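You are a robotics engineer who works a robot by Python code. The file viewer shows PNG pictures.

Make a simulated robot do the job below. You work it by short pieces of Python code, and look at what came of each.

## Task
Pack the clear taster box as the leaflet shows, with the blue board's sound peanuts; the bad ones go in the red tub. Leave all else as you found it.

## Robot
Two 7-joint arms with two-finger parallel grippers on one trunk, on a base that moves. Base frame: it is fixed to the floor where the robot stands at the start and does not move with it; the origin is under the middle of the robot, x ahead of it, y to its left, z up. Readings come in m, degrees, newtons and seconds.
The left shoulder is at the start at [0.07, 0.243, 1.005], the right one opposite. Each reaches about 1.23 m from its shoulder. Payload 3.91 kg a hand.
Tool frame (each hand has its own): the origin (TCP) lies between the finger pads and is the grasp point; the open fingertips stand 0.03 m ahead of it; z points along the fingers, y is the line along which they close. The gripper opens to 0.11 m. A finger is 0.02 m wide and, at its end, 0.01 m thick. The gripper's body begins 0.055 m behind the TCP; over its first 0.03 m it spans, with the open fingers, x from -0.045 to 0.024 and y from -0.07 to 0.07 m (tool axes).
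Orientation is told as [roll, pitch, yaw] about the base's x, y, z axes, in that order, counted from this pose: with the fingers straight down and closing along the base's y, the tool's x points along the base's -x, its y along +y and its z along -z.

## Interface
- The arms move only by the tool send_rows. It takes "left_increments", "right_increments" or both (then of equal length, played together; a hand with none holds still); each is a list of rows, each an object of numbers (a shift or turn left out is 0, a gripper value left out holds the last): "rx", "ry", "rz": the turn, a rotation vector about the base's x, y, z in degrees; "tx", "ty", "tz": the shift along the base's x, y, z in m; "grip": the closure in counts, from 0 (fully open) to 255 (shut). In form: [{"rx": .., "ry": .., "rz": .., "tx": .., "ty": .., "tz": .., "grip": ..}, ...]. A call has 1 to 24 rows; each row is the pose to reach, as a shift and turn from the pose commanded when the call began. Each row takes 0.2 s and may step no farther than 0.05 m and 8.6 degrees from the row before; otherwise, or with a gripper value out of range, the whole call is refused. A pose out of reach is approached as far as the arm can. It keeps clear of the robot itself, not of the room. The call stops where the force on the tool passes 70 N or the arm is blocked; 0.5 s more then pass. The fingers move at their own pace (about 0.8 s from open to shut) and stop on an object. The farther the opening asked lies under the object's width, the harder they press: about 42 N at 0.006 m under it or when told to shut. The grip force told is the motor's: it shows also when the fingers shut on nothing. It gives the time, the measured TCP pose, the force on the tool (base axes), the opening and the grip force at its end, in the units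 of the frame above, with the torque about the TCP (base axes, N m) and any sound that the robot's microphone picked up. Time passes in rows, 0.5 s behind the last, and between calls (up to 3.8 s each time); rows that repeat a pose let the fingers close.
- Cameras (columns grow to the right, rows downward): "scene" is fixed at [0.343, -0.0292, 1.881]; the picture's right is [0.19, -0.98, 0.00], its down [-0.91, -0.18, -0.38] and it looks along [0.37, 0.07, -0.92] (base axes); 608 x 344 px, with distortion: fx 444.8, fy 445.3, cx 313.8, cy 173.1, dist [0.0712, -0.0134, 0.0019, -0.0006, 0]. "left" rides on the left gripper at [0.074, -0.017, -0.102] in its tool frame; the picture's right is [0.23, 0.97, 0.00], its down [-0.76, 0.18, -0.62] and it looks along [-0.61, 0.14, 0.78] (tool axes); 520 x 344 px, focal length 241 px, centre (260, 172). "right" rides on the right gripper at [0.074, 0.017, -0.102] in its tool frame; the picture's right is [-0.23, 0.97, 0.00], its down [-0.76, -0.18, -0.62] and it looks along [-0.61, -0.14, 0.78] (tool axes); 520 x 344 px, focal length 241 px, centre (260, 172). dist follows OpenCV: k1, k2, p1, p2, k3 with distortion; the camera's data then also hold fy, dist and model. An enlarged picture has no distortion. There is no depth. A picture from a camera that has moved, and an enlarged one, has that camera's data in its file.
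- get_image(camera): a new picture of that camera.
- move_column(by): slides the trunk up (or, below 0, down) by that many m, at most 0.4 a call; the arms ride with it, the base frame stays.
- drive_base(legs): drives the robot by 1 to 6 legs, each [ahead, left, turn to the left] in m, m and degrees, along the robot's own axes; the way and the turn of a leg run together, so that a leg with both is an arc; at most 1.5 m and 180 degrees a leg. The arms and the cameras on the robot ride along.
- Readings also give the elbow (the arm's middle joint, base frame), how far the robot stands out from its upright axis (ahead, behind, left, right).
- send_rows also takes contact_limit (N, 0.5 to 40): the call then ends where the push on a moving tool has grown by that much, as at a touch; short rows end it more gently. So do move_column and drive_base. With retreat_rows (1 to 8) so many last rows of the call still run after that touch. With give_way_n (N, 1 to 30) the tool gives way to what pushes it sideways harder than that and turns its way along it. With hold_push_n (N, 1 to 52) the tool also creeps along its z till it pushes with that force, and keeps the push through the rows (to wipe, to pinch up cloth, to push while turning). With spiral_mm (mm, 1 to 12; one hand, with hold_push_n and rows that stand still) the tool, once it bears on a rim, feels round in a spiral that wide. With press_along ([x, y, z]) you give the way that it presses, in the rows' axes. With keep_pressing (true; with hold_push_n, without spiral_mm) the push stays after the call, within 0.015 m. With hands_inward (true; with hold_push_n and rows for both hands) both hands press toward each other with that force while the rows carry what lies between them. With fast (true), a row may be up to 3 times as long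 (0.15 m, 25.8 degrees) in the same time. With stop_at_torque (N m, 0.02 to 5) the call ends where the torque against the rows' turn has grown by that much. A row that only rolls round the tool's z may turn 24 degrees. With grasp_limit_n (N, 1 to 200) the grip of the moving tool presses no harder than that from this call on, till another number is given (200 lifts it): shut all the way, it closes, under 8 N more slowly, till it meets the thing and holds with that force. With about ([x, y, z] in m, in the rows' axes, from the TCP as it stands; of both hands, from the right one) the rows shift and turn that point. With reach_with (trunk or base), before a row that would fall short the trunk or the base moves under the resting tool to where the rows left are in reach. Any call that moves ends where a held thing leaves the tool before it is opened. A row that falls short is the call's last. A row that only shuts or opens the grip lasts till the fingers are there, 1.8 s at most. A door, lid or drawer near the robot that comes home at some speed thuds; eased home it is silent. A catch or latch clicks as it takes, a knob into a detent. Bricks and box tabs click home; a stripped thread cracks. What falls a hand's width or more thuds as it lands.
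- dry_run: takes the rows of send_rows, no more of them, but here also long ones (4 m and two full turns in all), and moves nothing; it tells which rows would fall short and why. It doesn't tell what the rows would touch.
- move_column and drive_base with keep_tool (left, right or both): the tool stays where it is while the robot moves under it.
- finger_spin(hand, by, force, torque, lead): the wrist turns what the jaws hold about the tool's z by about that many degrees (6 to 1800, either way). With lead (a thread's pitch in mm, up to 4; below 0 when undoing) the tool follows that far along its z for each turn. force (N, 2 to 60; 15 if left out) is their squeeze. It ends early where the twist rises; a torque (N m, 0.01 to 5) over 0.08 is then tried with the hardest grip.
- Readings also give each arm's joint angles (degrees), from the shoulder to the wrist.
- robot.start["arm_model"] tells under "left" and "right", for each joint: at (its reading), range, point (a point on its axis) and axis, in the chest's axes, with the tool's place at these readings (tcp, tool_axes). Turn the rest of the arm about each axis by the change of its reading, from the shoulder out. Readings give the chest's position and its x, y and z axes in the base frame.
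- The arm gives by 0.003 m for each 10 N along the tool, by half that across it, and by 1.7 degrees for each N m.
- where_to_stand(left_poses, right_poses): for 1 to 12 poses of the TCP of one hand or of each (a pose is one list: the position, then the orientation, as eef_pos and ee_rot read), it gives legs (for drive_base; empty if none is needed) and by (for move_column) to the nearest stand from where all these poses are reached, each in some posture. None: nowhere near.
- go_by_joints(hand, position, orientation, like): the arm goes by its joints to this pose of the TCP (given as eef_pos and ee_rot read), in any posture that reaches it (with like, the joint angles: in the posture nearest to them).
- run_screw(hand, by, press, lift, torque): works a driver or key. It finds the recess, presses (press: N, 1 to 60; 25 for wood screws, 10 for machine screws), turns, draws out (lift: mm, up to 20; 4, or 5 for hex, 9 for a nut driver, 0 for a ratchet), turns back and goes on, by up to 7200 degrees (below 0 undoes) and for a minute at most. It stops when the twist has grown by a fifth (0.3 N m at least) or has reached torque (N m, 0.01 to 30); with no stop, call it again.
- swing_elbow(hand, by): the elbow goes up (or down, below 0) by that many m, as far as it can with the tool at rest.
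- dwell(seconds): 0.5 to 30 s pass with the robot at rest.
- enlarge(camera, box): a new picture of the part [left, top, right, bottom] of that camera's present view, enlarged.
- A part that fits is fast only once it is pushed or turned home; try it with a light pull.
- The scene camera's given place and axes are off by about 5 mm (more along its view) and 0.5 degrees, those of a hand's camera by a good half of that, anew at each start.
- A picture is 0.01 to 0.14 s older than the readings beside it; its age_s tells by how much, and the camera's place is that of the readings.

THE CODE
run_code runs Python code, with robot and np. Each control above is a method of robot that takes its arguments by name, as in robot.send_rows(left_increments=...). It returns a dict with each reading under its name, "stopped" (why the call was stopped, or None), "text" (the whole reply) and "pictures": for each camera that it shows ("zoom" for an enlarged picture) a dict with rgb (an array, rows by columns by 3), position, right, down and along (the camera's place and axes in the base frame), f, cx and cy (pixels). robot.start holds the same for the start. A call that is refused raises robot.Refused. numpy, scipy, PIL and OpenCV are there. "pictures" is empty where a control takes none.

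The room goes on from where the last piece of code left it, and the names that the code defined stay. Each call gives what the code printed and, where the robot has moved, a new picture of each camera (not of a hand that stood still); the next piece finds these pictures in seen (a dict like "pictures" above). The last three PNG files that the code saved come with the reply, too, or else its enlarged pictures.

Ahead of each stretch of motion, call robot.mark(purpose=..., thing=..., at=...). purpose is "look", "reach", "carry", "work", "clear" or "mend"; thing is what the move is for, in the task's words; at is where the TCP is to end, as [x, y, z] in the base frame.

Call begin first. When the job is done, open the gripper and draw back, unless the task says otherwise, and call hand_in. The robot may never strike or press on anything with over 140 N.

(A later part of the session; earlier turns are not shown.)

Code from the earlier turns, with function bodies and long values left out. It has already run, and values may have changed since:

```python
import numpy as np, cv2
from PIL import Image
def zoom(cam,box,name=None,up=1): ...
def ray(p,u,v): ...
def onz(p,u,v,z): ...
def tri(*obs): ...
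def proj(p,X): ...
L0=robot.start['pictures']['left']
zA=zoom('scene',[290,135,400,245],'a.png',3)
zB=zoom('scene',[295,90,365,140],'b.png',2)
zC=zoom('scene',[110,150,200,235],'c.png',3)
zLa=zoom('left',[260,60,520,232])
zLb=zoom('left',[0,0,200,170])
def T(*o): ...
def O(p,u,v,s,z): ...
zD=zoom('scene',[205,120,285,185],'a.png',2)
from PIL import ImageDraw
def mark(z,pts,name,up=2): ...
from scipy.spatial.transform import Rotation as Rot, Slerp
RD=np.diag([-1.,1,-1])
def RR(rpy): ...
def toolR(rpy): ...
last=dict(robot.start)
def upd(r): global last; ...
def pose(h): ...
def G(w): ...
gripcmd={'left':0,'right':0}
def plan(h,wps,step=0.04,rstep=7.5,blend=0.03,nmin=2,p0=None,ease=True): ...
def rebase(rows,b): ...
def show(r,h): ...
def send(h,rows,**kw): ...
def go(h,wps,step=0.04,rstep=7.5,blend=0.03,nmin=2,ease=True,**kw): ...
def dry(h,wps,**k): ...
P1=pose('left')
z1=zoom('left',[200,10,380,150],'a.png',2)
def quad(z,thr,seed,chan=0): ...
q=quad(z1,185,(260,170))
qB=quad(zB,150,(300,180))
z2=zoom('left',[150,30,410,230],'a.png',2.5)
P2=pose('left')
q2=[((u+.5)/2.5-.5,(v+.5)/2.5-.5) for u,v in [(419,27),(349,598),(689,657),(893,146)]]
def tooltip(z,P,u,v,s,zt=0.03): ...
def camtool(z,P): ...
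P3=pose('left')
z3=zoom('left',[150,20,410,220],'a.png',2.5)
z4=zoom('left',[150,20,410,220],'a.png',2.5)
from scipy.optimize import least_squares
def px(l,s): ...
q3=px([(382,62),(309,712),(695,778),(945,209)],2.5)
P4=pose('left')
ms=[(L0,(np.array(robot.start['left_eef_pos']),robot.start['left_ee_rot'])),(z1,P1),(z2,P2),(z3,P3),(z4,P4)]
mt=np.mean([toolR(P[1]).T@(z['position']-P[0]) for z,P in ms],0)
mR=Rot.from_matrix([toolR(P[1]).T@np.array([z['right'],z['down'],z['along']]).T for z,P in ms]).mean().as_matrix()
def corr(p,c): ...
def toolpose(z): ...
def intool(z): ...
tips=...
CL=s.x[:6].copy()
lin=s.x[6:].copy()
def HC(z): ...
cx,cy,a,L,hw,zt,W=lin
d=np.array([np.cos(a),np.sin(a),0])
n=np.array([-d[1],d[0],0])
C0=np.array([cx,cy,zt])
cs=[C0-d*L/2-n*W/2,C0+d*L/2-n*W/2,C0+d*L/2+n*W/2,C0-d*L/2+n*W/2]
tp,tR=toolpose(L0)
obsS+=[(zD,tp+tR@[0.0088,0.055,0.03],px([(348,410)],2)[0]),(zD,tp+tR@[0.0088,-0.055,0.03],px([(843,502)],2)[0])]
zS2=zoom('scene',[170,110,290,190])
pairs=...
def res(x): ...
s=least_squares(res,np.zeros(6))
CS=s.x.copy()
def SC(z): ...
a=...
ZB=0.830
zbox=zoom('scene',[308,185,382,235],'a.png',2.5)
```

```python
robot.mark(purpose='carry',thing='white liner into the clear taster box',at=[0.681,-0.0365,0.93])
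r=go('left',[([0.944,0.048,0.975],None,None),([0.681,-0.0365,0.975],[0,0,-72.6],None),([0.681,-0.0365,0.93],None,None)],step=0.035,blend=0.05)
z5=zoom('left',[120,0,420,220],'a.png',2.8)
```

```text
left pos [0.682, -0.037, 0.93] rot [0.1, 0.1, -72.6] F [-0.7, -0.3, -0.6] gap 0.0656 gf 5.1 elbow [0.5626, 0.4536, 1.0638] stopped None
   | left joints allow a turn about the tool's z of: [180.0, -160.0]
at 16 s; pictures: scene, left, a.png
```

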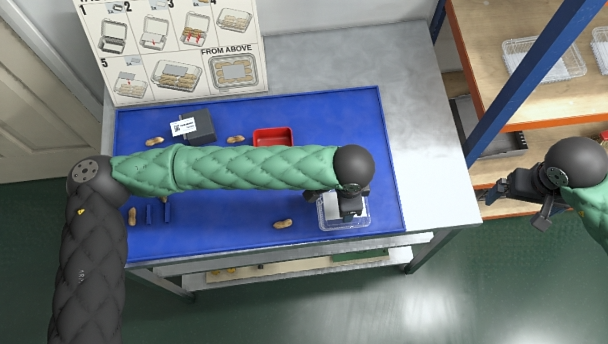

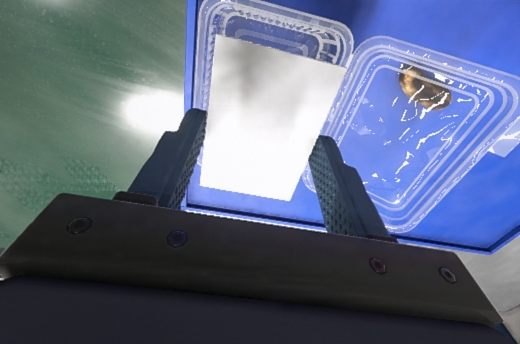

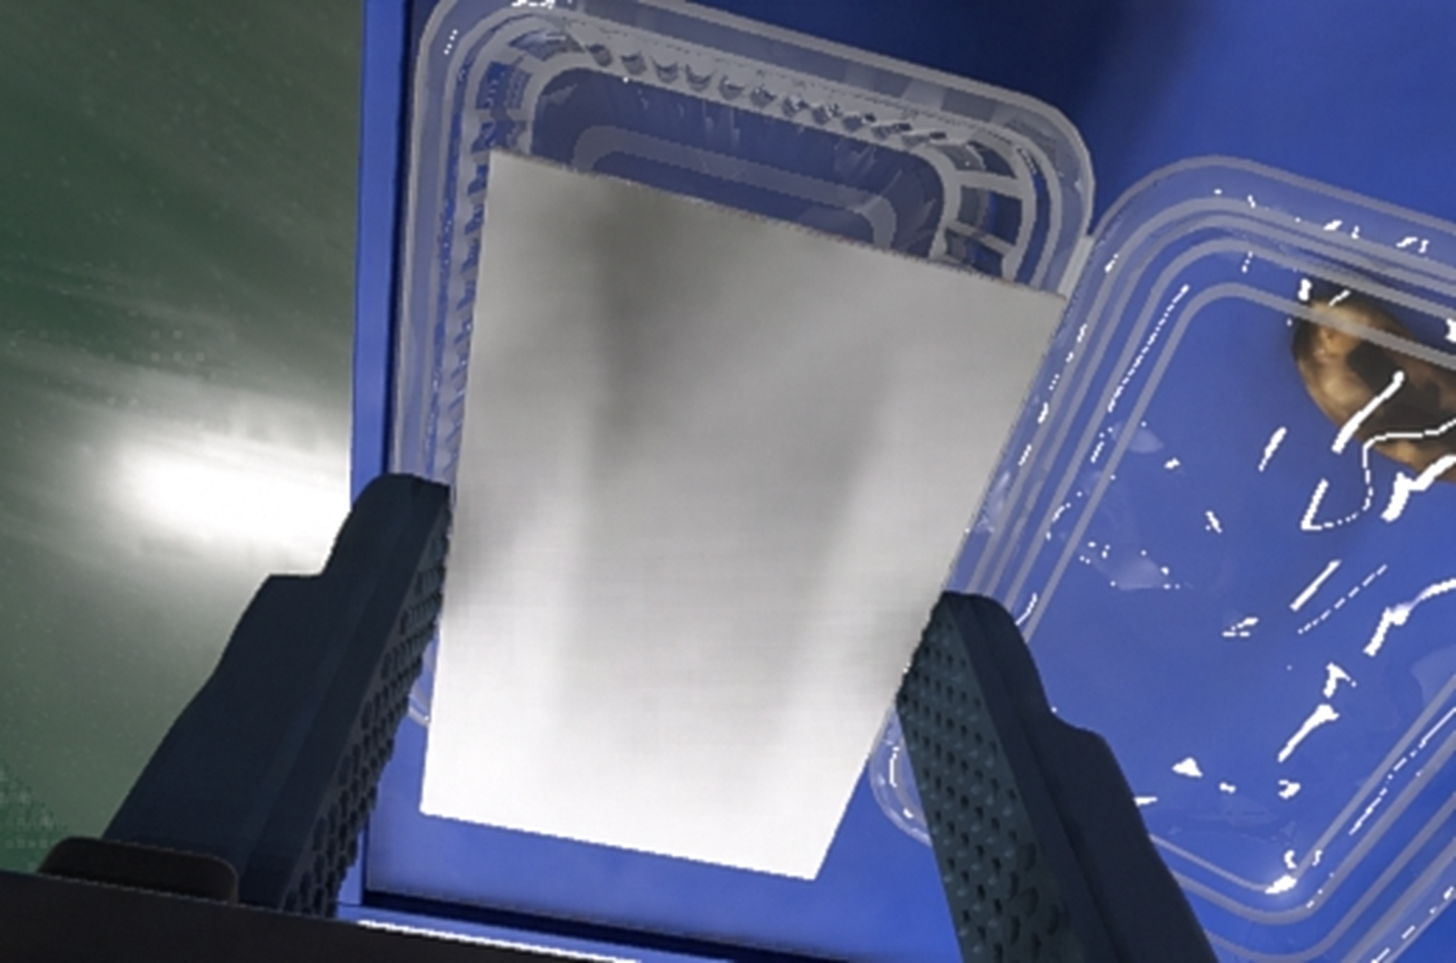

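```python
BOX=dict(c=np.array([0.681,-0.0365]),a=17.4)
def B(u,v,z,box=None):
    """box frame: u towards the hinge, v to the left (along the long side)"""
    b=box or BOX;a=np.radians(b['a']);return np.array([b['c'][0]+u*np.cos(a)-v*np.sin(a),b['c'][1]+u*np.sin(a)+v*np.cos(a),z])
def toB(P,box=None):
    b=box or BOX;a=np.radians(b['a']);d=np.array(P[:2])-b['c'];return np.array([d[0]*np.cos(a)+d[1]*np.sin(a),-d[0]*np.sin(a)+d[1]*np.cos(a),P[2]])
def rrect(hu,hv,r,z,box=None):
    pts=[]
    for k,(su,sv) in enumerate([(1,1),(-1,1),(-1,-1),(1,-1)]):
        for t in np.linspace(0,np.pi/2,7)+k*np.pi/2: pts.append(B(su*(hu-r)+r*np.cos(t),sv*(hv-r)+r*np.sin(t),z,box))
    return pts+pts[:1]
def over(z,curves,name,up=2.5):
    im=Image.fromarray(z['rgb']); im=im.resize((int(im.width*up),int(im.height*up)),Image.LANCZOS); d=ImageDraw.Draw(im)
    cols=[(255,255,0),(255,0,255),(0,255,0),(255,120,0),(0,255,255)]
    for i,c in enumerate(curves):
        d.line([tuple((proj(z,P)+.5)*up-.5) for P in c],fill=cols[i%5],width=1)
    im.save(name)
def ortho(z,zp,c,a,hu,hv,name=None,s=6000):
    """top view of plane z=zp; up = direction a (deg), left = a+90"""
    H,Wd=int(2*hu*s),int(2*hv*s);vv,uu=np.meshgrid(hv-(np.arange(Wd)+.5)/s,hu-(np.arange(H)+.5)/s);ar=np.radians(a)
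    X=np.stack([c[0]+uu*np.cos(ar)-vv*np.sin(ar),c[1]+uu*np.sin(ar)+vv*np.cos(ar),np.full_like(uu,zp)],-1)-z['position']
    dz=X@z['along'];mx=(z['cx']+z['f']*(X@z['right'])/dz).astype(np.float32);my=(z['cy']+z['f']*(X@z['down'])/dz).astype(np.float32)
    mx[dz<0]=-99
    im=Image.fromarray(cv2.remap(z['rgb'],mx,my,cv2.INTER_CUBIC));d=ImageDraw.Draw(im)
    for k in range(-int(hu*100),int(hu*100)+1):
        for j in range(-int(hv*100),int(hv*100)+1):
            x,y=(hv-j/100)*s,(hu-k/100)*s;d.line([x-2,y,x+2,y],fill=(255,255,0) if j and k else (255,0,0));d.line([x,y-2,x,y+2],fill=(255,255,0) if j and k else (255,0,0))
    for k in range(-int(hu*100),int(hu*100)+1): d.text((2,(hu-k/100)*s-5),str(k*10),fill=(0,255,0))
    for j in range(-int(hv*100),int(hv*100)+1): d.text(((hv-j/100)*s-6,2),str(j*10),fill=(0,255,0))
    if name: im.save(name)
    return im
over(HC(z5),[rrect(.0475,.0625,.016,.858),rrect(.035,.05,.008,.831)],'a.png',2.8)
over(SC(zbox),[rrect(.0475,.0625,.016,.858),rrect(.035,.05,.008,.831)],'b.png',2.5)
zdisp=zoom('scene',[135,95,250,160],'c.png',2.5)
```

```text
at 16 s; pictures: a.png, b.png, c.png
```

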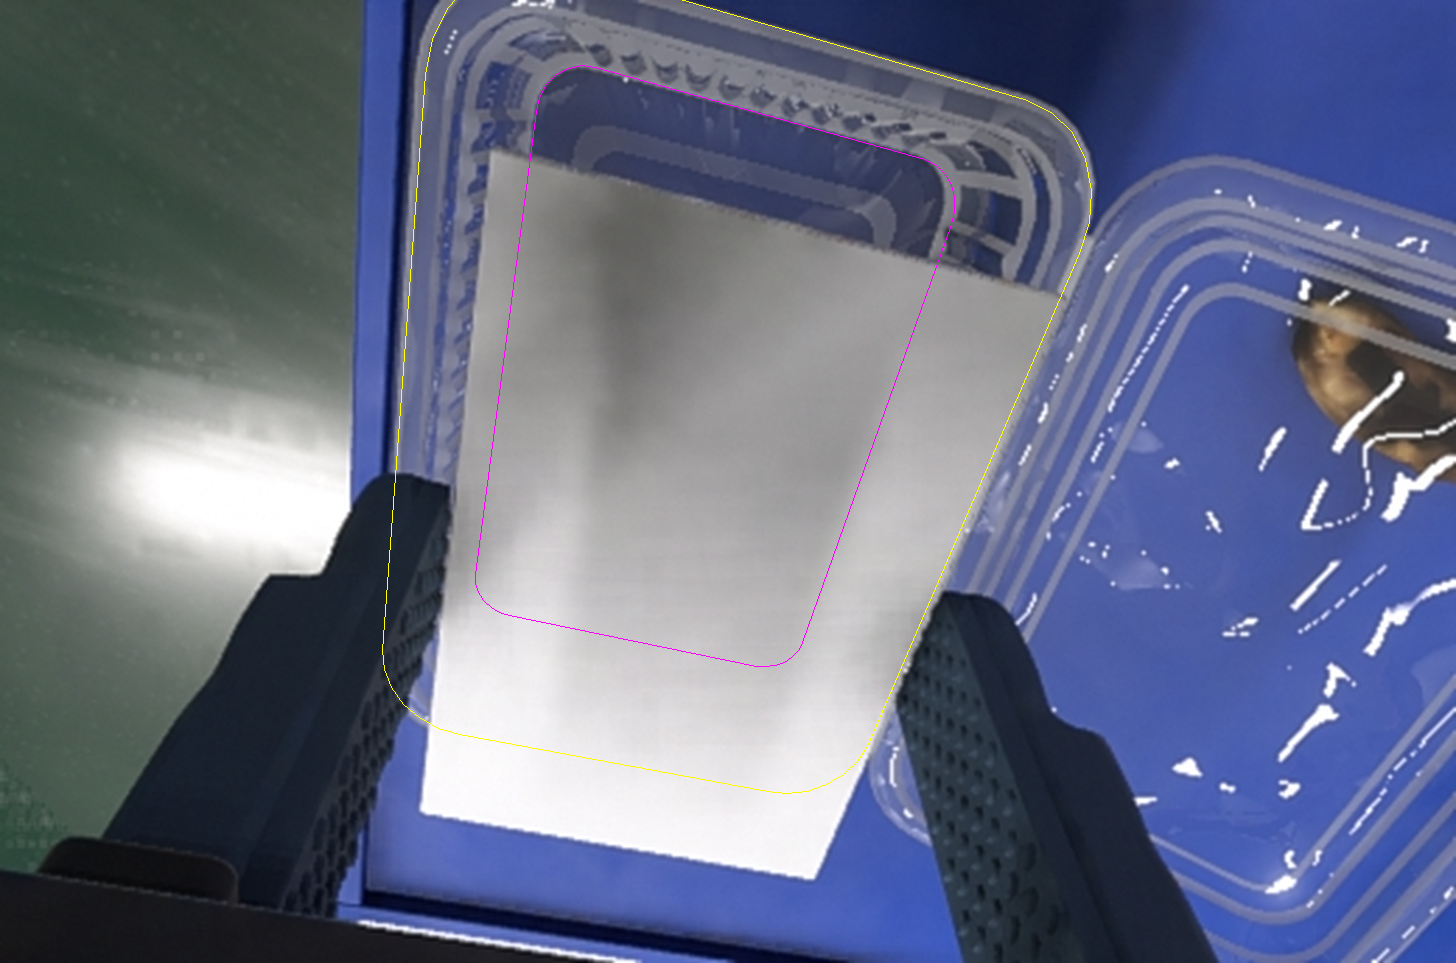

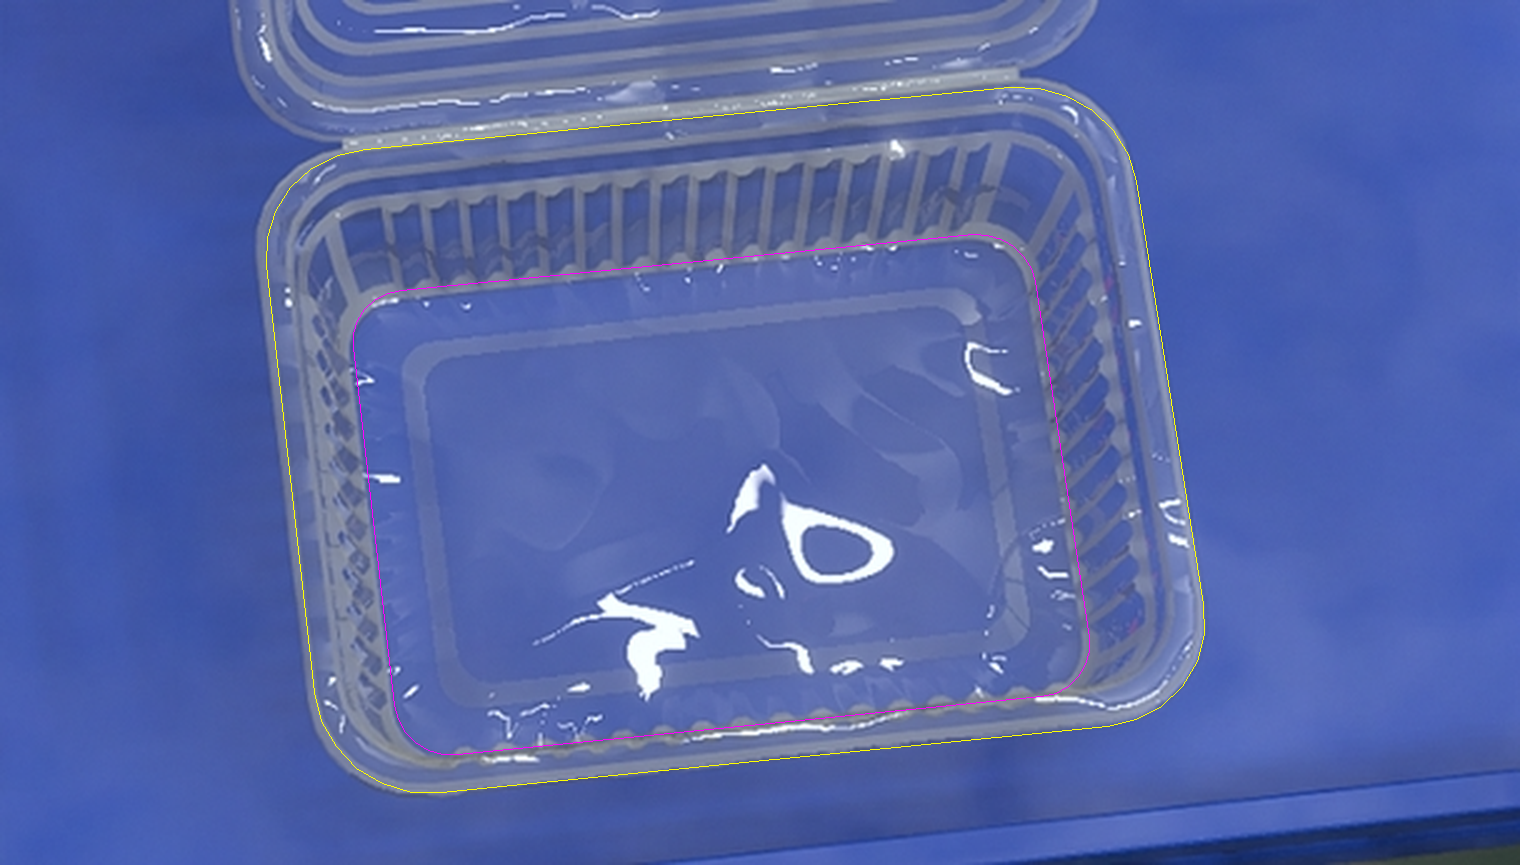

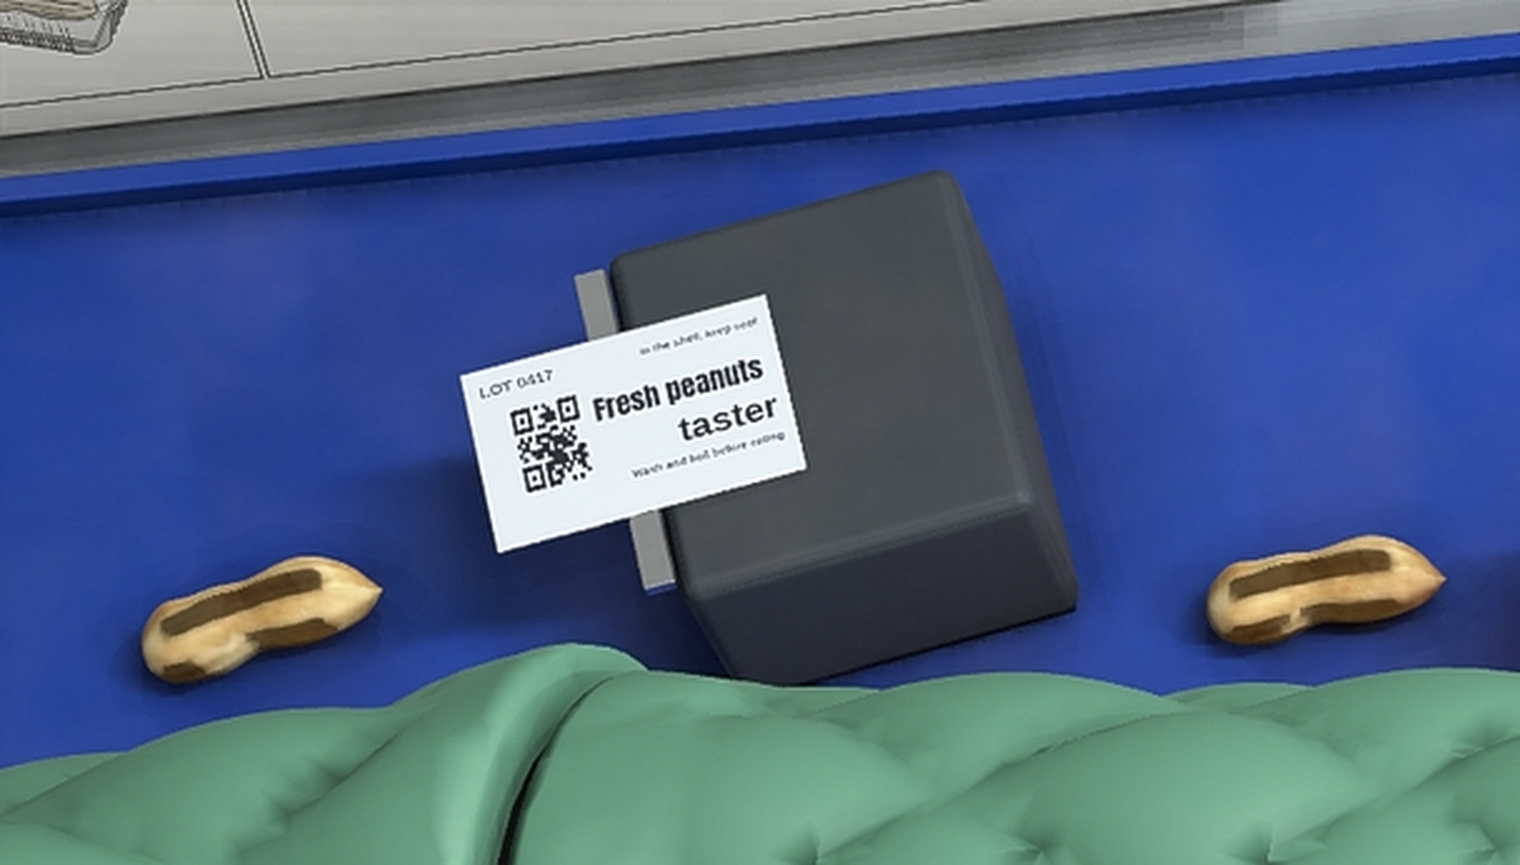

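```python
BOX['c']=np.array([0.6805,-0.036])
robot.mark(purpose='carry',thing='white liner into the clear taster box',at=[0.6805,-0.036,0.894])
r=go('left',[([0.6803,-0.036,0.894],[0,0,-72.6],None)],step=0.015)
robot.mark(purpose='clear',thing='white liner',at=[0.6805,-0.036,0.894])
r=send('left',[dict(grip=G(0.074))])
z6=zoom('left',[120,0,420,220],'a.png',2.8)
```

```text
left pos [0.6784, -0.0348, 0.8943] rot [0.2, 0.1, -72.6] F [-0.2, -0.1, -0.6] gap 0.0656 gf 5.3 elbow [0.5653, 0.4529, 1.0452] stopped None
   | left joints allow a turn about the tool's z of: [180.0, -170.0]
left pos [0.6788, -0.0343, 0.8941] rot [-0.1, 0.0, -72.6] F [-0.9, 0.4, 0.2] gap 0.0745 gf 0.1 elbow [0.5619, 0.4537, 1.0447] stopped None
   | left joints allow a turn about the tool's z of: [180.0, -170.0]
at 18 s; pictures: scene, left, a.png
```

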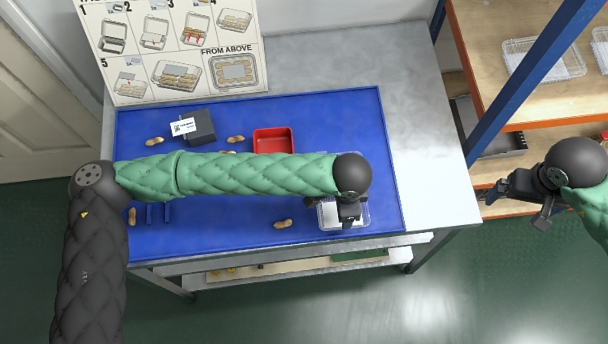

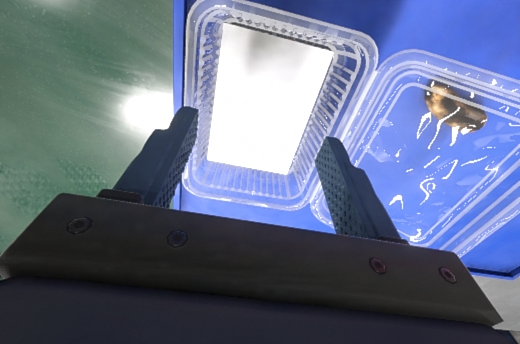

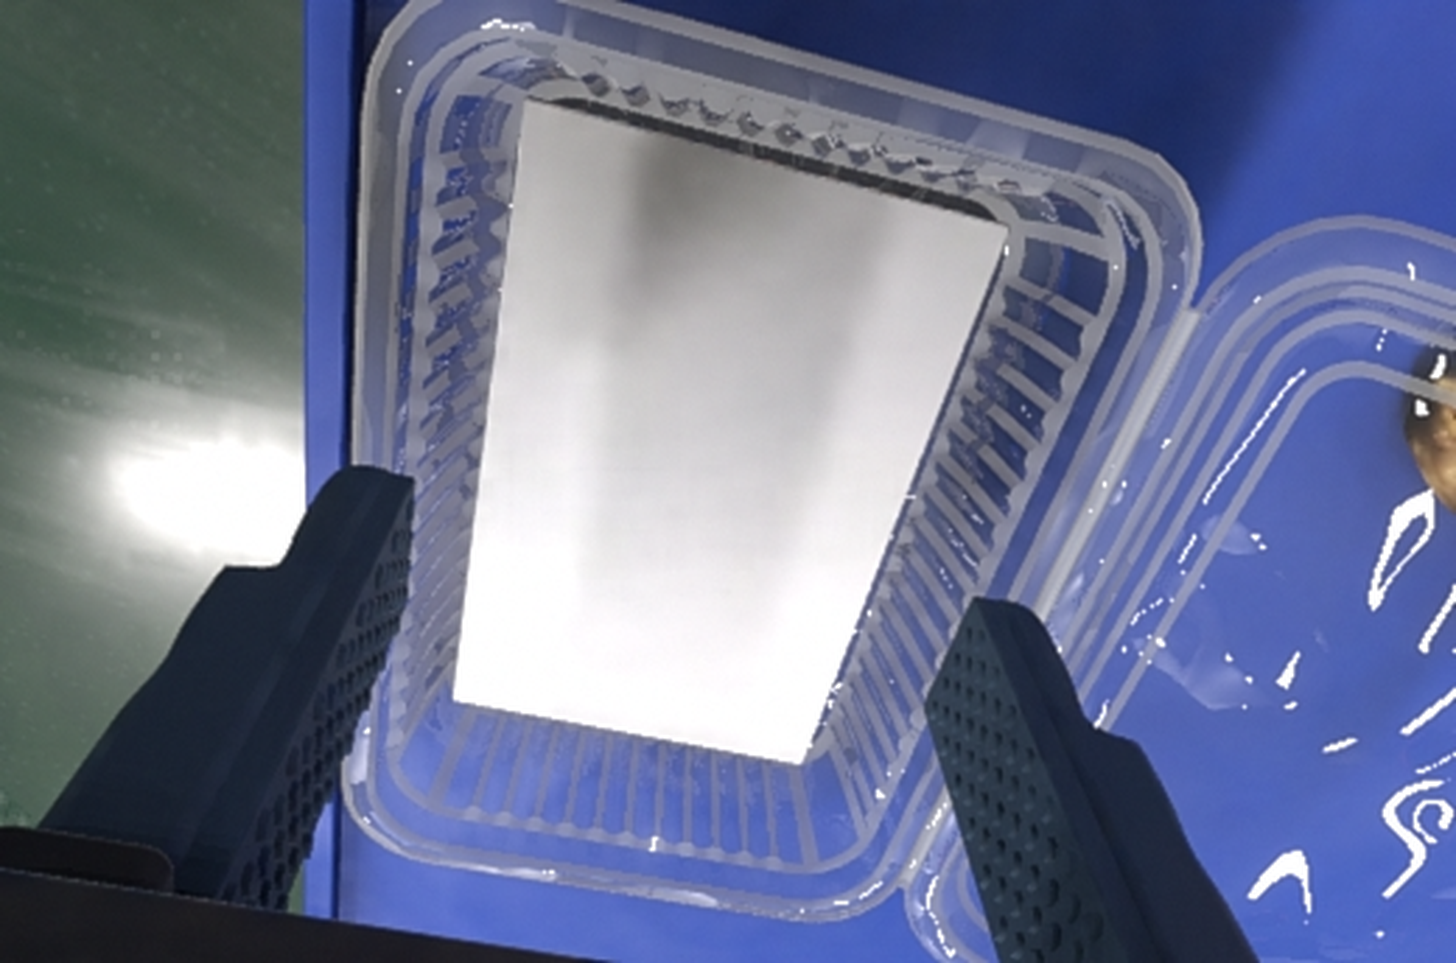

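```python
for z in (L0,z1,z2,z3,z4,z5,z6):
    p,R=toolpose(z);print(p,Rot.from_matrix(R@RD).as_euler('xyz',degrees=True).round(2))
q6=px([(523,99),(453,701),(804,765),(1008,229)],2.8)
for zz in (0.832,0.835):
    c=[onz(HC(z6),u,v,zz) for u,v in q6];print(zz,[round(float(np.linalg.norm(c[i]-c[(i+1)%4])),4) for i in range(4)],[toB(x)[:2] for x in c])
over(HC(z6),[rrect(.0475,.0625,.016,.860),rrect(.035,.05,.008,.831),rrect(.041,.056,.012,.86)],'a.png',2.8)
ZN=0.8385
def nut(z,s,tip,end,zz=ZN):
    a=O(z,*tip,s,zz);b=O(z,*end,s,zz);print('centre',(a+b)/2,'len',round(float(np.linalg.norm(a-b)),4),'tipdir',round(float(np.degrees(np.arctan2(*(a-b)[1::-1]))),1));return (a+b)/2
print('A');nut(SC(zA),3,(233,859),(412,815))
print('B');nut(SC(zS2),2,(499,371),(656,381));nut(HC(zLa),2.4,(383,400),(181,382))
print('C');nut(SC(zS2),2,(733,247),(578,265));nut(HC(zLa),2.4,(78,534),(267,515))
print('D');nut(SC(zdisp),2.5,(383,590),(145,650));nut(HC(zLa),2.4,(901,543),(1117,500))
print('E');nut(SC(zC),3,(652,693),(638,921))
print('F');nut(SC(zC),3,(802,397),(585,450))
print('bad1');nut(SC(zC),3,(1281,325),(1228,128));nut(HC(zLa),2.4,(833,116),(815,325))
print('bad2');nut(SC(zC),3,(1034,640),(950,518))
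print('bad3');nut(SC(zA),3,(681,402),(715,232));nut(HC(zLb),2.2,(309,316),(350,540))
zoom('scene',[262,210,302,238],'b.png',1.5);
```

```text
[0.7294 0.2125 0.9722] [ 0.13  0.11 -0.03]
[0.9271 0.0448 0.9682] [ -0.36  -0.18 -61.64]
[0.9419 0.0503 0.887 ] [  0.27  -0.13 -61.57]
[0.9458 0.0481 0.8622] [ -0.06   0.25 -61.12]
[0.9463 0.0489 0.8625] [  0.02   0.14 -61.15]
[ 0.6808 -0.0362  0.9292] [  0.1    0.11 -72.53]
[ 0.6808 -0.0377  0.8922] [ -0.03  -0.02 -72.65]
0.832 [0.095, 0.0657, 0.0945, 0.0656] [array([-0.0334,  0.0462]), array([-0.0328, -0.0488]), array([ 0.0329, -0.0481]), array([0.0322, 0.0463])]
0.835 [0.0932, 0.0645, 0.0926, 0.0643] [array([-0.033 ,  0.0466]), array([-0.0325, -0.0466]), array([ 0.0319, -0.0459]), array([0.0313, 0.0467])]
A
centre [0.623  0.1037 0.8385] len 0.0477 tipdir 115.9
B
centre [0.7785 0.2886 0.8385] len 0.0478 tipdir 97.6
centre [0.7774 0.2891 0.8385] len 0.0469 tipdir 97.6
C
centre [0.8225 0.2762 0.8385] len 0.0475 tipdir -70.9
centre [0.8195 0.2767 0.8385] len 0.0467 tipdir -69.3
D
centre [0.7742 0.4804 0.8385] len 0.0472 tipdir -62.1
centre [0.7708 0.4772 0.8385] len 0.0481 tipdir -60.6
E
centre [0.5697 0.4644 0.8385] len 0.0479 tipdir 16.9
F
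centre [0.6499 0.4833 0.8385] len 0.0446 tipdir -63.1
bad1
centre [0.7157 0.3837 0.8385] len 0.0477 tipdir -148.8
centre [0.7147 0.3832 0.8385] len 0.0478 tipdir -147.3
bad2
centre [0.6298 0.412  0.8385] len 0.0334 tipdir -130.6
bad3
centre [0.787  0.0364 0.8385] len 0.0515 tipdir -179.4
centre [0.7866 0.0395 0.8385] len 0.0518 tipdir 177.0
at 18 s; pictures: a.png, b.png
```

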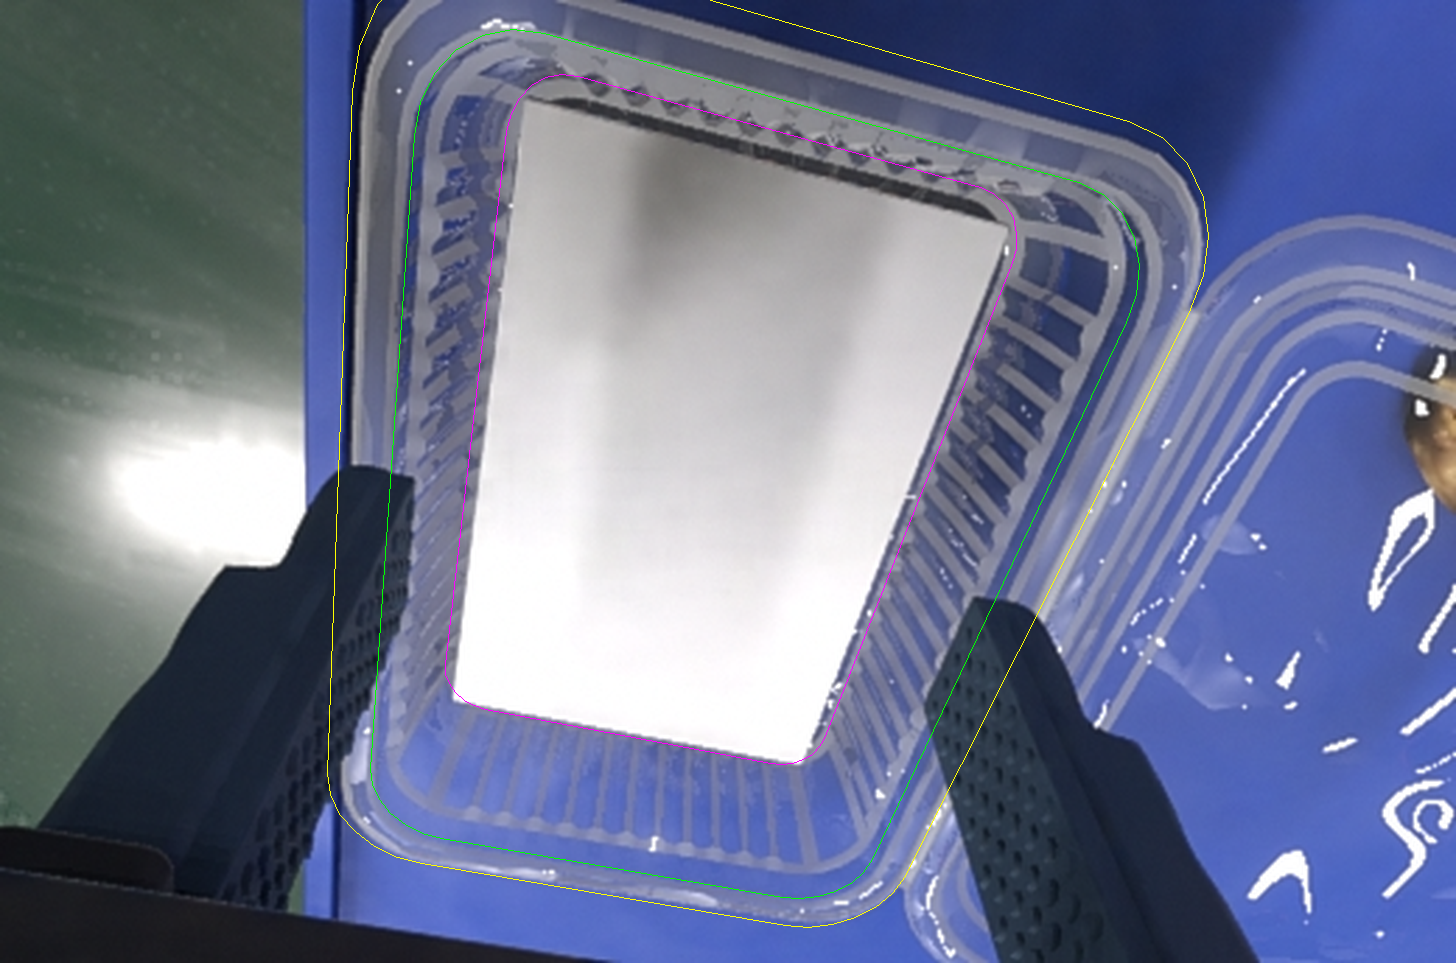

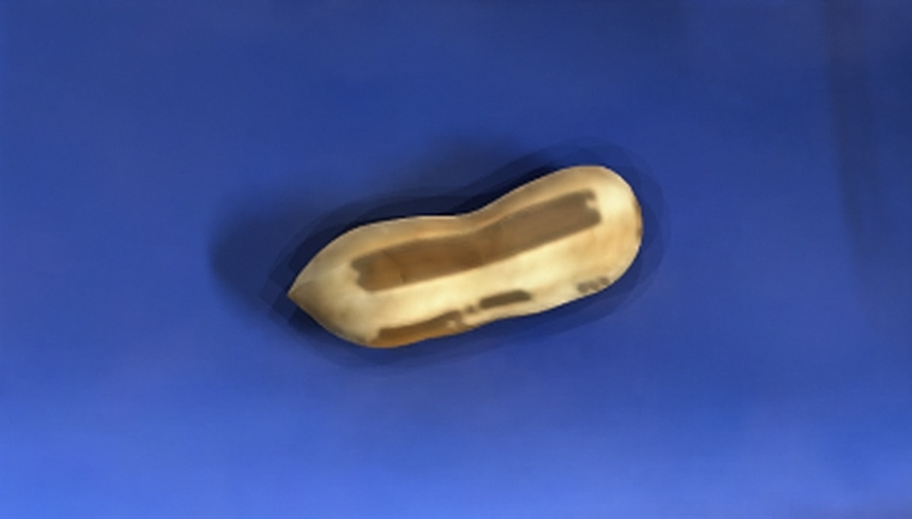

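```python
zt6=HC(intool(z6))
for u,v in [(413,480),(380,467),(350,467),(327,485),(300,530),(283,566),(224,568),(190,620),(130,700),(50,820),(976,598),(1010,602),(1035,620),(1065,680),(1093,730),(1140,745),(1185,845),(1250,955)]:
    o,d=ray(zt6,*px([(u,v)],2.8)[0]);X=o+d*(0.009-o[0])/d[0];print((u,v),(X*1000).round(1))
# wall features: triangulate hand vs scene
print('hinge end');X=T((SC(zbox),344,145,2.5),(HC(z6),1194,312,2.8));print(toB(X))
ortho(HC(z6),0.858,BOX['c'],BOX['a'],0.06,0.075,'a.png',8000);
ortho(SC(zbox),0.858,BOX['c'],BOX['a'],0.06,0.075,'b.png',8000);
```

```text
(413, 480) [  9.  -37.3  28.1]
(380, 467) [  9.  -41.7  29.7]
(350, 467) [  9.  -44.9  27.9]
(327, 485) [  9.  -46.1  21.9]
(300, 530) [  9.  -45.8  10.1]
(283, 566) [  9.  -45.2   2.1]
(224, 568) [  9.  -50.2  -0.6]
(190, 620) [  9.  -49.9 -10.6]
(130, 700) [  9.  -50.  -23.7]
(50, 820) [  9.  -49.5 -38.6]
(976, 598) [ 9.  37.4 29.7]
(1010, 602) [ 9.  42.6 30.7]
(1035, 620) [ 9.  45.2 27. ]
(1065, 680) [ 9.  45.2 12.6]
(1093, 730) [ 9.  45.6  2.4]
(1140, 745) [ 9.  51.1  1.3]
(1185, 845) [  9.   49.8 -16. ]
(1250, 955) [  9.   50.4 -30.5]
hinge end
[0.7088 0.024  0.8672] [0.001, 0.001]
[0.0449 0.0488 0.8672]
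at 18 s; pictures: a.png, b.png
```

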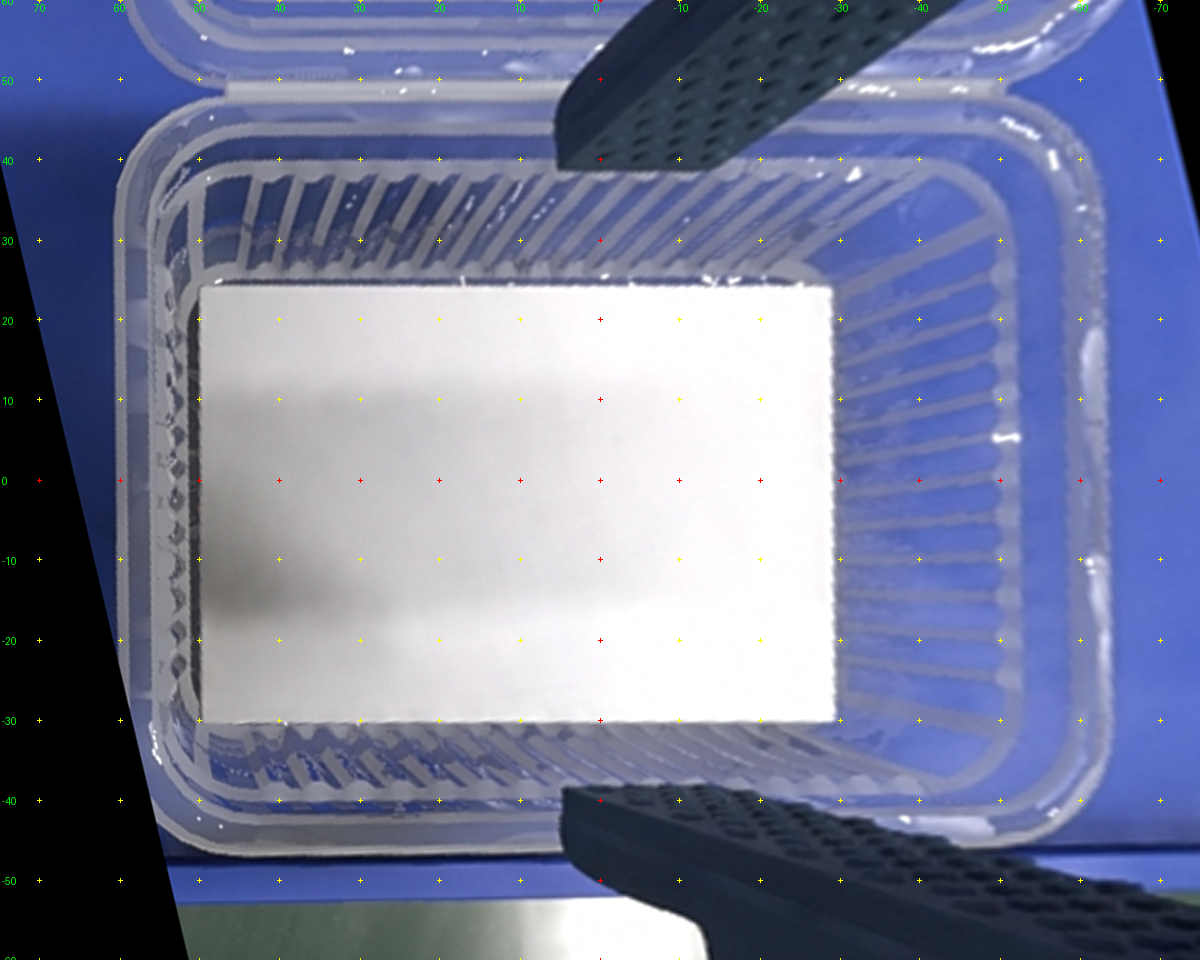

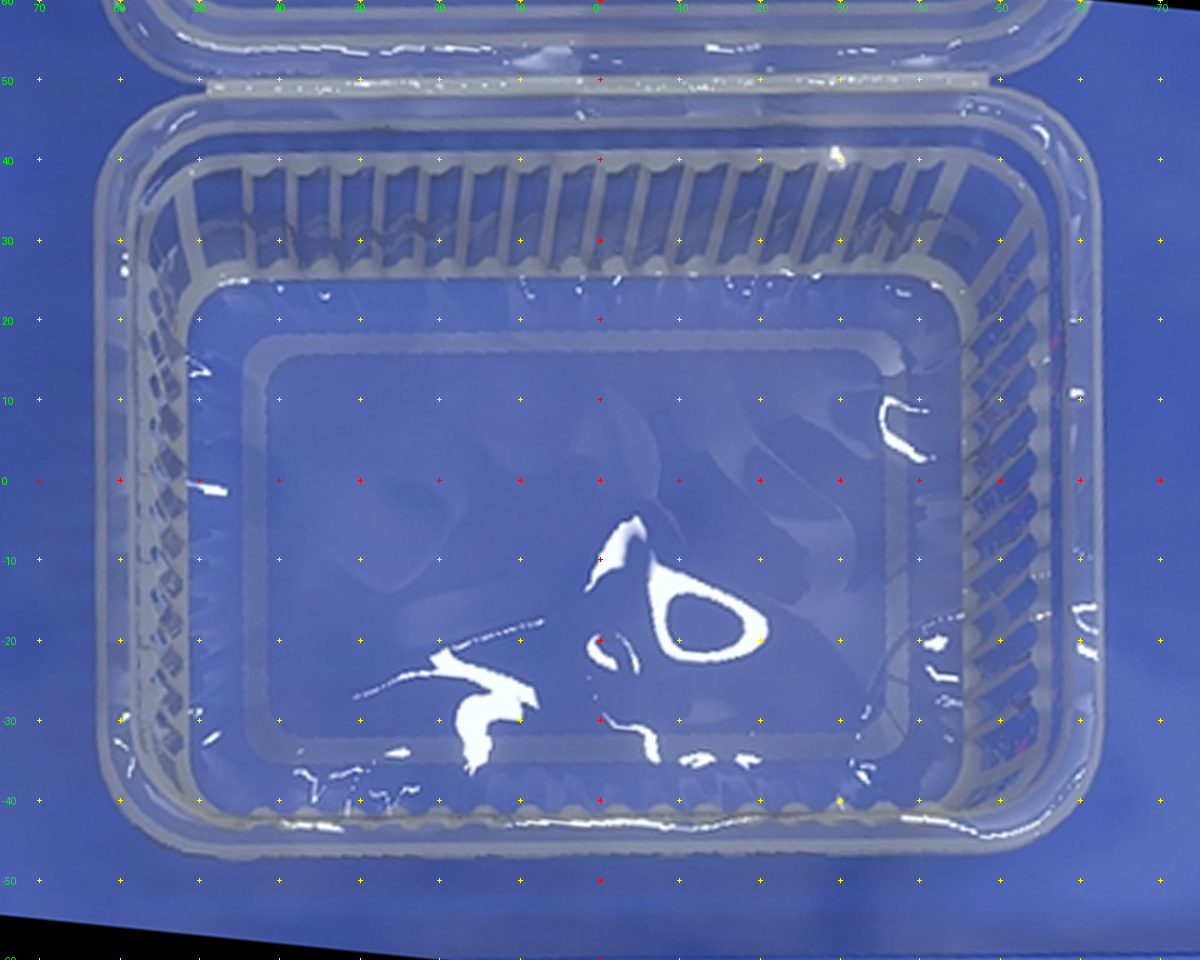

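```python
BOX['c']=B(0.0004,-0.0008,0)[:2];BOX['a']=17.3
print(BOX,last['left_joint angles'])
def yw(p0,p1,y0,y1,g=None,n=3):
    return [(np.array(p0)+(np.array(p1)-np.array(p0))*k/n,[0,0,y0+(y1-y0)*k/n],g) for k in range(1,n+1)]
pA=[0.623,0.1037,0.93];pB=[0.778,0.289,0.93];pb=B(0.019,-0.0245,0.93)
print('opt2');dry('left',[(pA,[0,0,-64],None)]+yw(pA,pb,-64,107.3)+[(B(0.019,-0.0245,0.875),None,None)])
print('opt2b');dry('left',[(pA,[0,0,-64],None)]+yw(pA,pb,-64,107.3)+[(B(0.019,-0.0245,0.875),None,None),(pb,None,None),(pB,[0,0,97.6],None),([0.778,0.289,0.866],None,None)])
print('opt1');dry('left',yw(pb,pA,-72.6,-244)+[([0.623,0.1037,0.866],None,None)])
print('opt3');dry('left',[(pA,[0,0,-64],None)]+yw(pA,pb,-64,-252.7)+[(B(0.019,-0.0245,0.875),None,None)])
```

```text
{'c': array([ 0.6811, -0.0366]), 'a': 17.3} [79.2, 26.8, -82.2, 109.6, 81.3, -95.6, 9.0]
opt2
24 every row is in reach
opt2b
24 every row is in reach
opt1
24 every row is in reach
opt3
24 every row is in reach
at 18 s; pictures: scene
```

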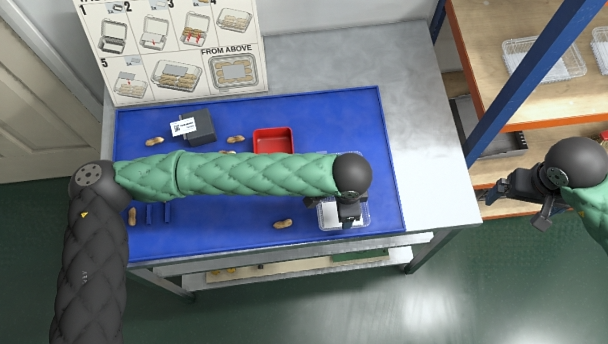

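```python
est={'left':[np.array([0.6797,-0.0358,0.8934]),np.array([0.,0.,-72.62])],'right':[np.array([0.715,-0.3878,1.029]),np.array([0.15,0.1,0.])]}
def pose(h): return est[h][0].copy(),est[h][1].copy()
def track(h,r,row):
    mp=np.array(r[h+'_eef_pos']);mr=RR(r[h+'_ee_rot'])
    if h=='left' and 'left' in r.get('pictures',{}):
        mp=(mp+toolpose(r['pictures']['left'])[0])/2
    if r['stopped'] or row is None: p,R=mp,mr
    else:
        p=est[h][0]+[row.get(k,0) for k in('tx','ty','tz')];R=Rot.from_rotvec([row.get(k,0) for k in('rx','ry','rz')],degrees=True)*RR(est[h][1])
        k=0.25 if np.linalg.norm(mp-p)<0.004 else 1.0
        if k==1: print('!! off by',mp-p)
        p=p+k*(mp-p);dv=(mr*R.inv()).as_rotvec();R=Rot.from_rotvec(dv*(0.25 if np.linalg.norm(dv)<0.02 else 1))*R
    est[h]=[p,R.as_euler('xyz',degrees=True)]
def show(r,h):
    print(h,'est',est[h][0],est[h][1].round(1),'read',r[h+'_eef_pos'],'F',r[h+'_ft_force'],'gap',r[h+'_finger_gap'],'gf',r[h+'_finger_force'],'elbow',r[h+'_elbow'],'J7',r[h+'_joint angles'][-1],'t',r['clock'])
    for l in r['text'].split('\n'):
        if not any(l.startswith(k) for k in ('left_','right_','trunk','robot x','stands','chest','clock','left joints','right joints')): print('   |',l)
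def send(h,rows,**kw):
    while True:
        part=rows[:24]
        r=upd(robot.send_rows(**{h+'_increments':part},**kw))
        gripcmd[h]=part[-1].get('grip',gripcmd[h]);track(h,r,part[-1])
        if len(rows)<=24 or r['stopped']: break
        rows=rebase(rows[24:],part[-1])
    show(r,h);return r
def EC(z):
    """left camera placed by the tracked tool pose"""
    p,e=pose('left');Rt=toolR(e);o=dict(z);o['position']=p+Rt@mt;o['right'],o['down'],o['along']=(Rt@mR).T;return HC(o)
def zoomat(X,half=60,name=None,up=2):
    full=EC(robot.get_image(camera='left')['pictures']['left']);u,v=proj(full,X)
    hw,hh=half*520/344,half
    u=np.clip(u,hw,520-hw);v=np.clip(v,hh,344-hh)
    return EC(zoom('left',[int(u-hw),int(v-hh),int(u+hw),int(v+hh)],name,up))
def findnut(z,X,zp=None,name=None,want=None,thr=0):
    zp=ZN if zp is None else zp
    s=8000;hu=0.04
    vv,uu=np.meshgrid(hu-(np.arange(640)+.5)/s,hu-(np.arange(640)+.5)/s)
    Wd=np.stack([X[0]+uu,X[1]+vv,np.full_like(uu,zp)],-1);D=Wd-z['position'];dz=D@z['along']
    im=cv2.remap(z['rgb'],(z['cx']+z['f']*(D@z['right'])/dz).astype(np.float32),(z['cy']+z['f']*(D@z['down'])/dz).astype(np.float32),cv2.INTER_LINEAR)
    f=im.astype(int);m=((f[...,0]-f[...,2]>thr)&(f[...,1]>0.42*f[...,0])).astype(np.uint8)
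    m=cv2.morphologyEx(m,cv2.MORPH_OPEN,np.ones((3,3),np.uint8));m=cv2.morphologyEx(m,cv2.MORPH_CLOSE,np.ones((9,9),np.uint8))
    n,lab,st,ce=cv2.connectedComponentsWithStats(m)
    k=min([i for i in range(1,n) if st[i,4]>5000],key=lambda i:np.linalg.norm(ce[i]-320))
    c=max(cv2.findContours((lab==k).astype(np.uint8),cv2.RETR_EXTERNAL,cv2.CHAIN_APPROX_NONE)[0],key=len);m=np.zeros_like(m);cv2.drawContours(m,[c],-1,1,-1)
    P=Wd[m>0][:,:2];c0=P.mean(0);w,V=np.linalg.eigh(np.cov((P-c0).T));d=V[:,1]
    if want is not None and d@[np.cos(np.radians(want)),np.sin(np.radians(want))]<0: d=-d
    nn=np.array([-d[1],d[0]]);t=(P-c0)@d;sv=(P-c0)@nn
    cen=c0+d*(t.min()+t.max())/2+nn*(sv.min()+sv.max())/2;ang=float(np.degrees(np.arctan2(d[1],d[0])))
    print('nut',cen,'dir',round(ang,1),'len',round(float(np.ptp(t)),4),'wid',round(float(np.ptp(sv)),4))
    if name:
        im=im.copy();cv2.drawContours(im,[c],-1,(0,255,0),1)
        f2=lambda p:(int((hu-(p[1]-X[1]))*s),int((hu-(p[0]-X[0]))*s))
        cv2.line(im,f2(cen-d*.03),f2(cen+d*.03),(255,0,255),1);cv2.circle(im,f2(cen),3,(255,0,0),-1);Image.fromarray(im).save(name)
    return cen,ang
ZG=0.8665;ZH=0.905;ZC=0.96
p,_=pose('left');C_=np.array([0.821,0.2765])
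robot.mark(purpose='reach',thing='sound peanut beside the red tub',at=[*C_,ZG])
r=go('left',[([p[0],p[1]+0.005,ZC],None,None),([*C_,ZC],[0,0,-70],G(0.034)),([*C_,ZH],None,None)],blend=0.05)
z=zoomat([*C_,ZN],70,'a.png');cen,ang=findnut(z,C_,name='b.png',want=-70)
```

```text
left est [0.8208 0.2771 0.9052] [  0.   0. -70.] read [0.8204, 0.2788, 0.9058] F [0.2, 0.6, 0.5] gap 0.0423 gf 0.0 elbow [0.4517, 0.6228, 1.0721] J7 -22.1 t 20.4
nut [0.824  0.2761] dir -67.9 len 0.0479 wid 0.0173
at 20 s; pictures: scene, left, a.png, b.png
```

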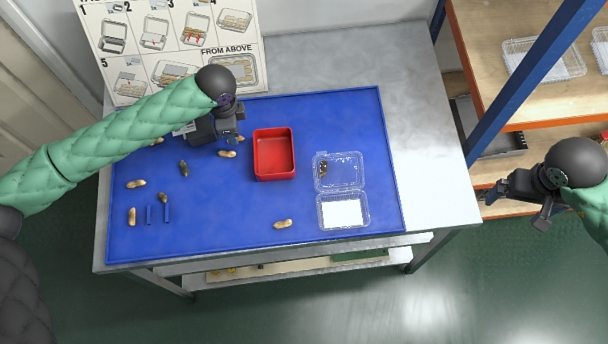

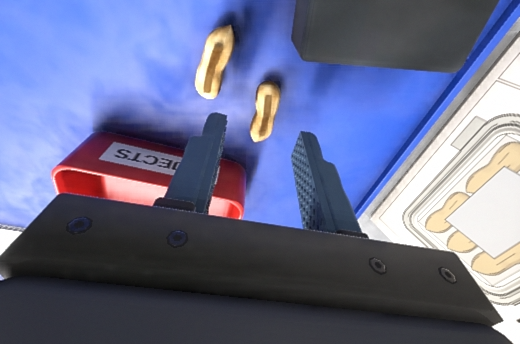

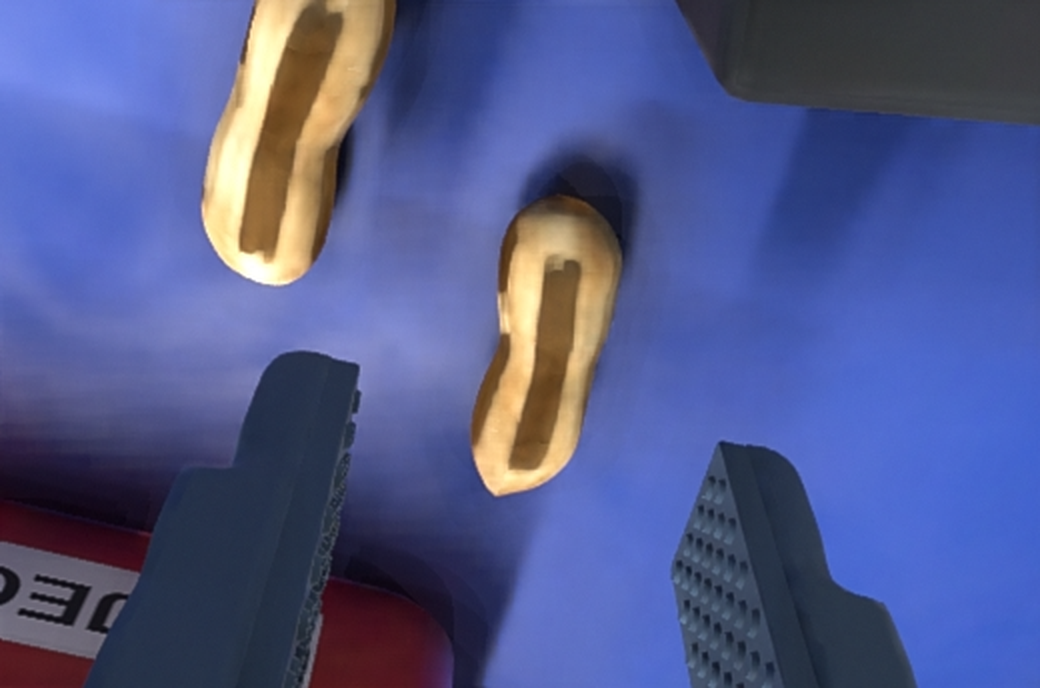

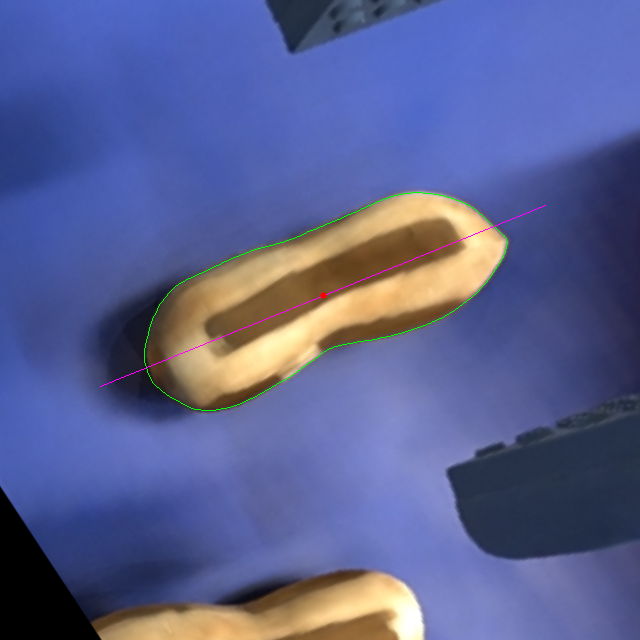

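```python
zF=zoom('scene',[112,150,212,230],'a.png',2.5)
zbox2=zoom('scene',[300,145,390,235],'b.png',2)
zz_=zoom('left',[370,60,520,330],'c.png',2)
```

```text
at 20 s; pictures: a.png, b.png, c.png
```

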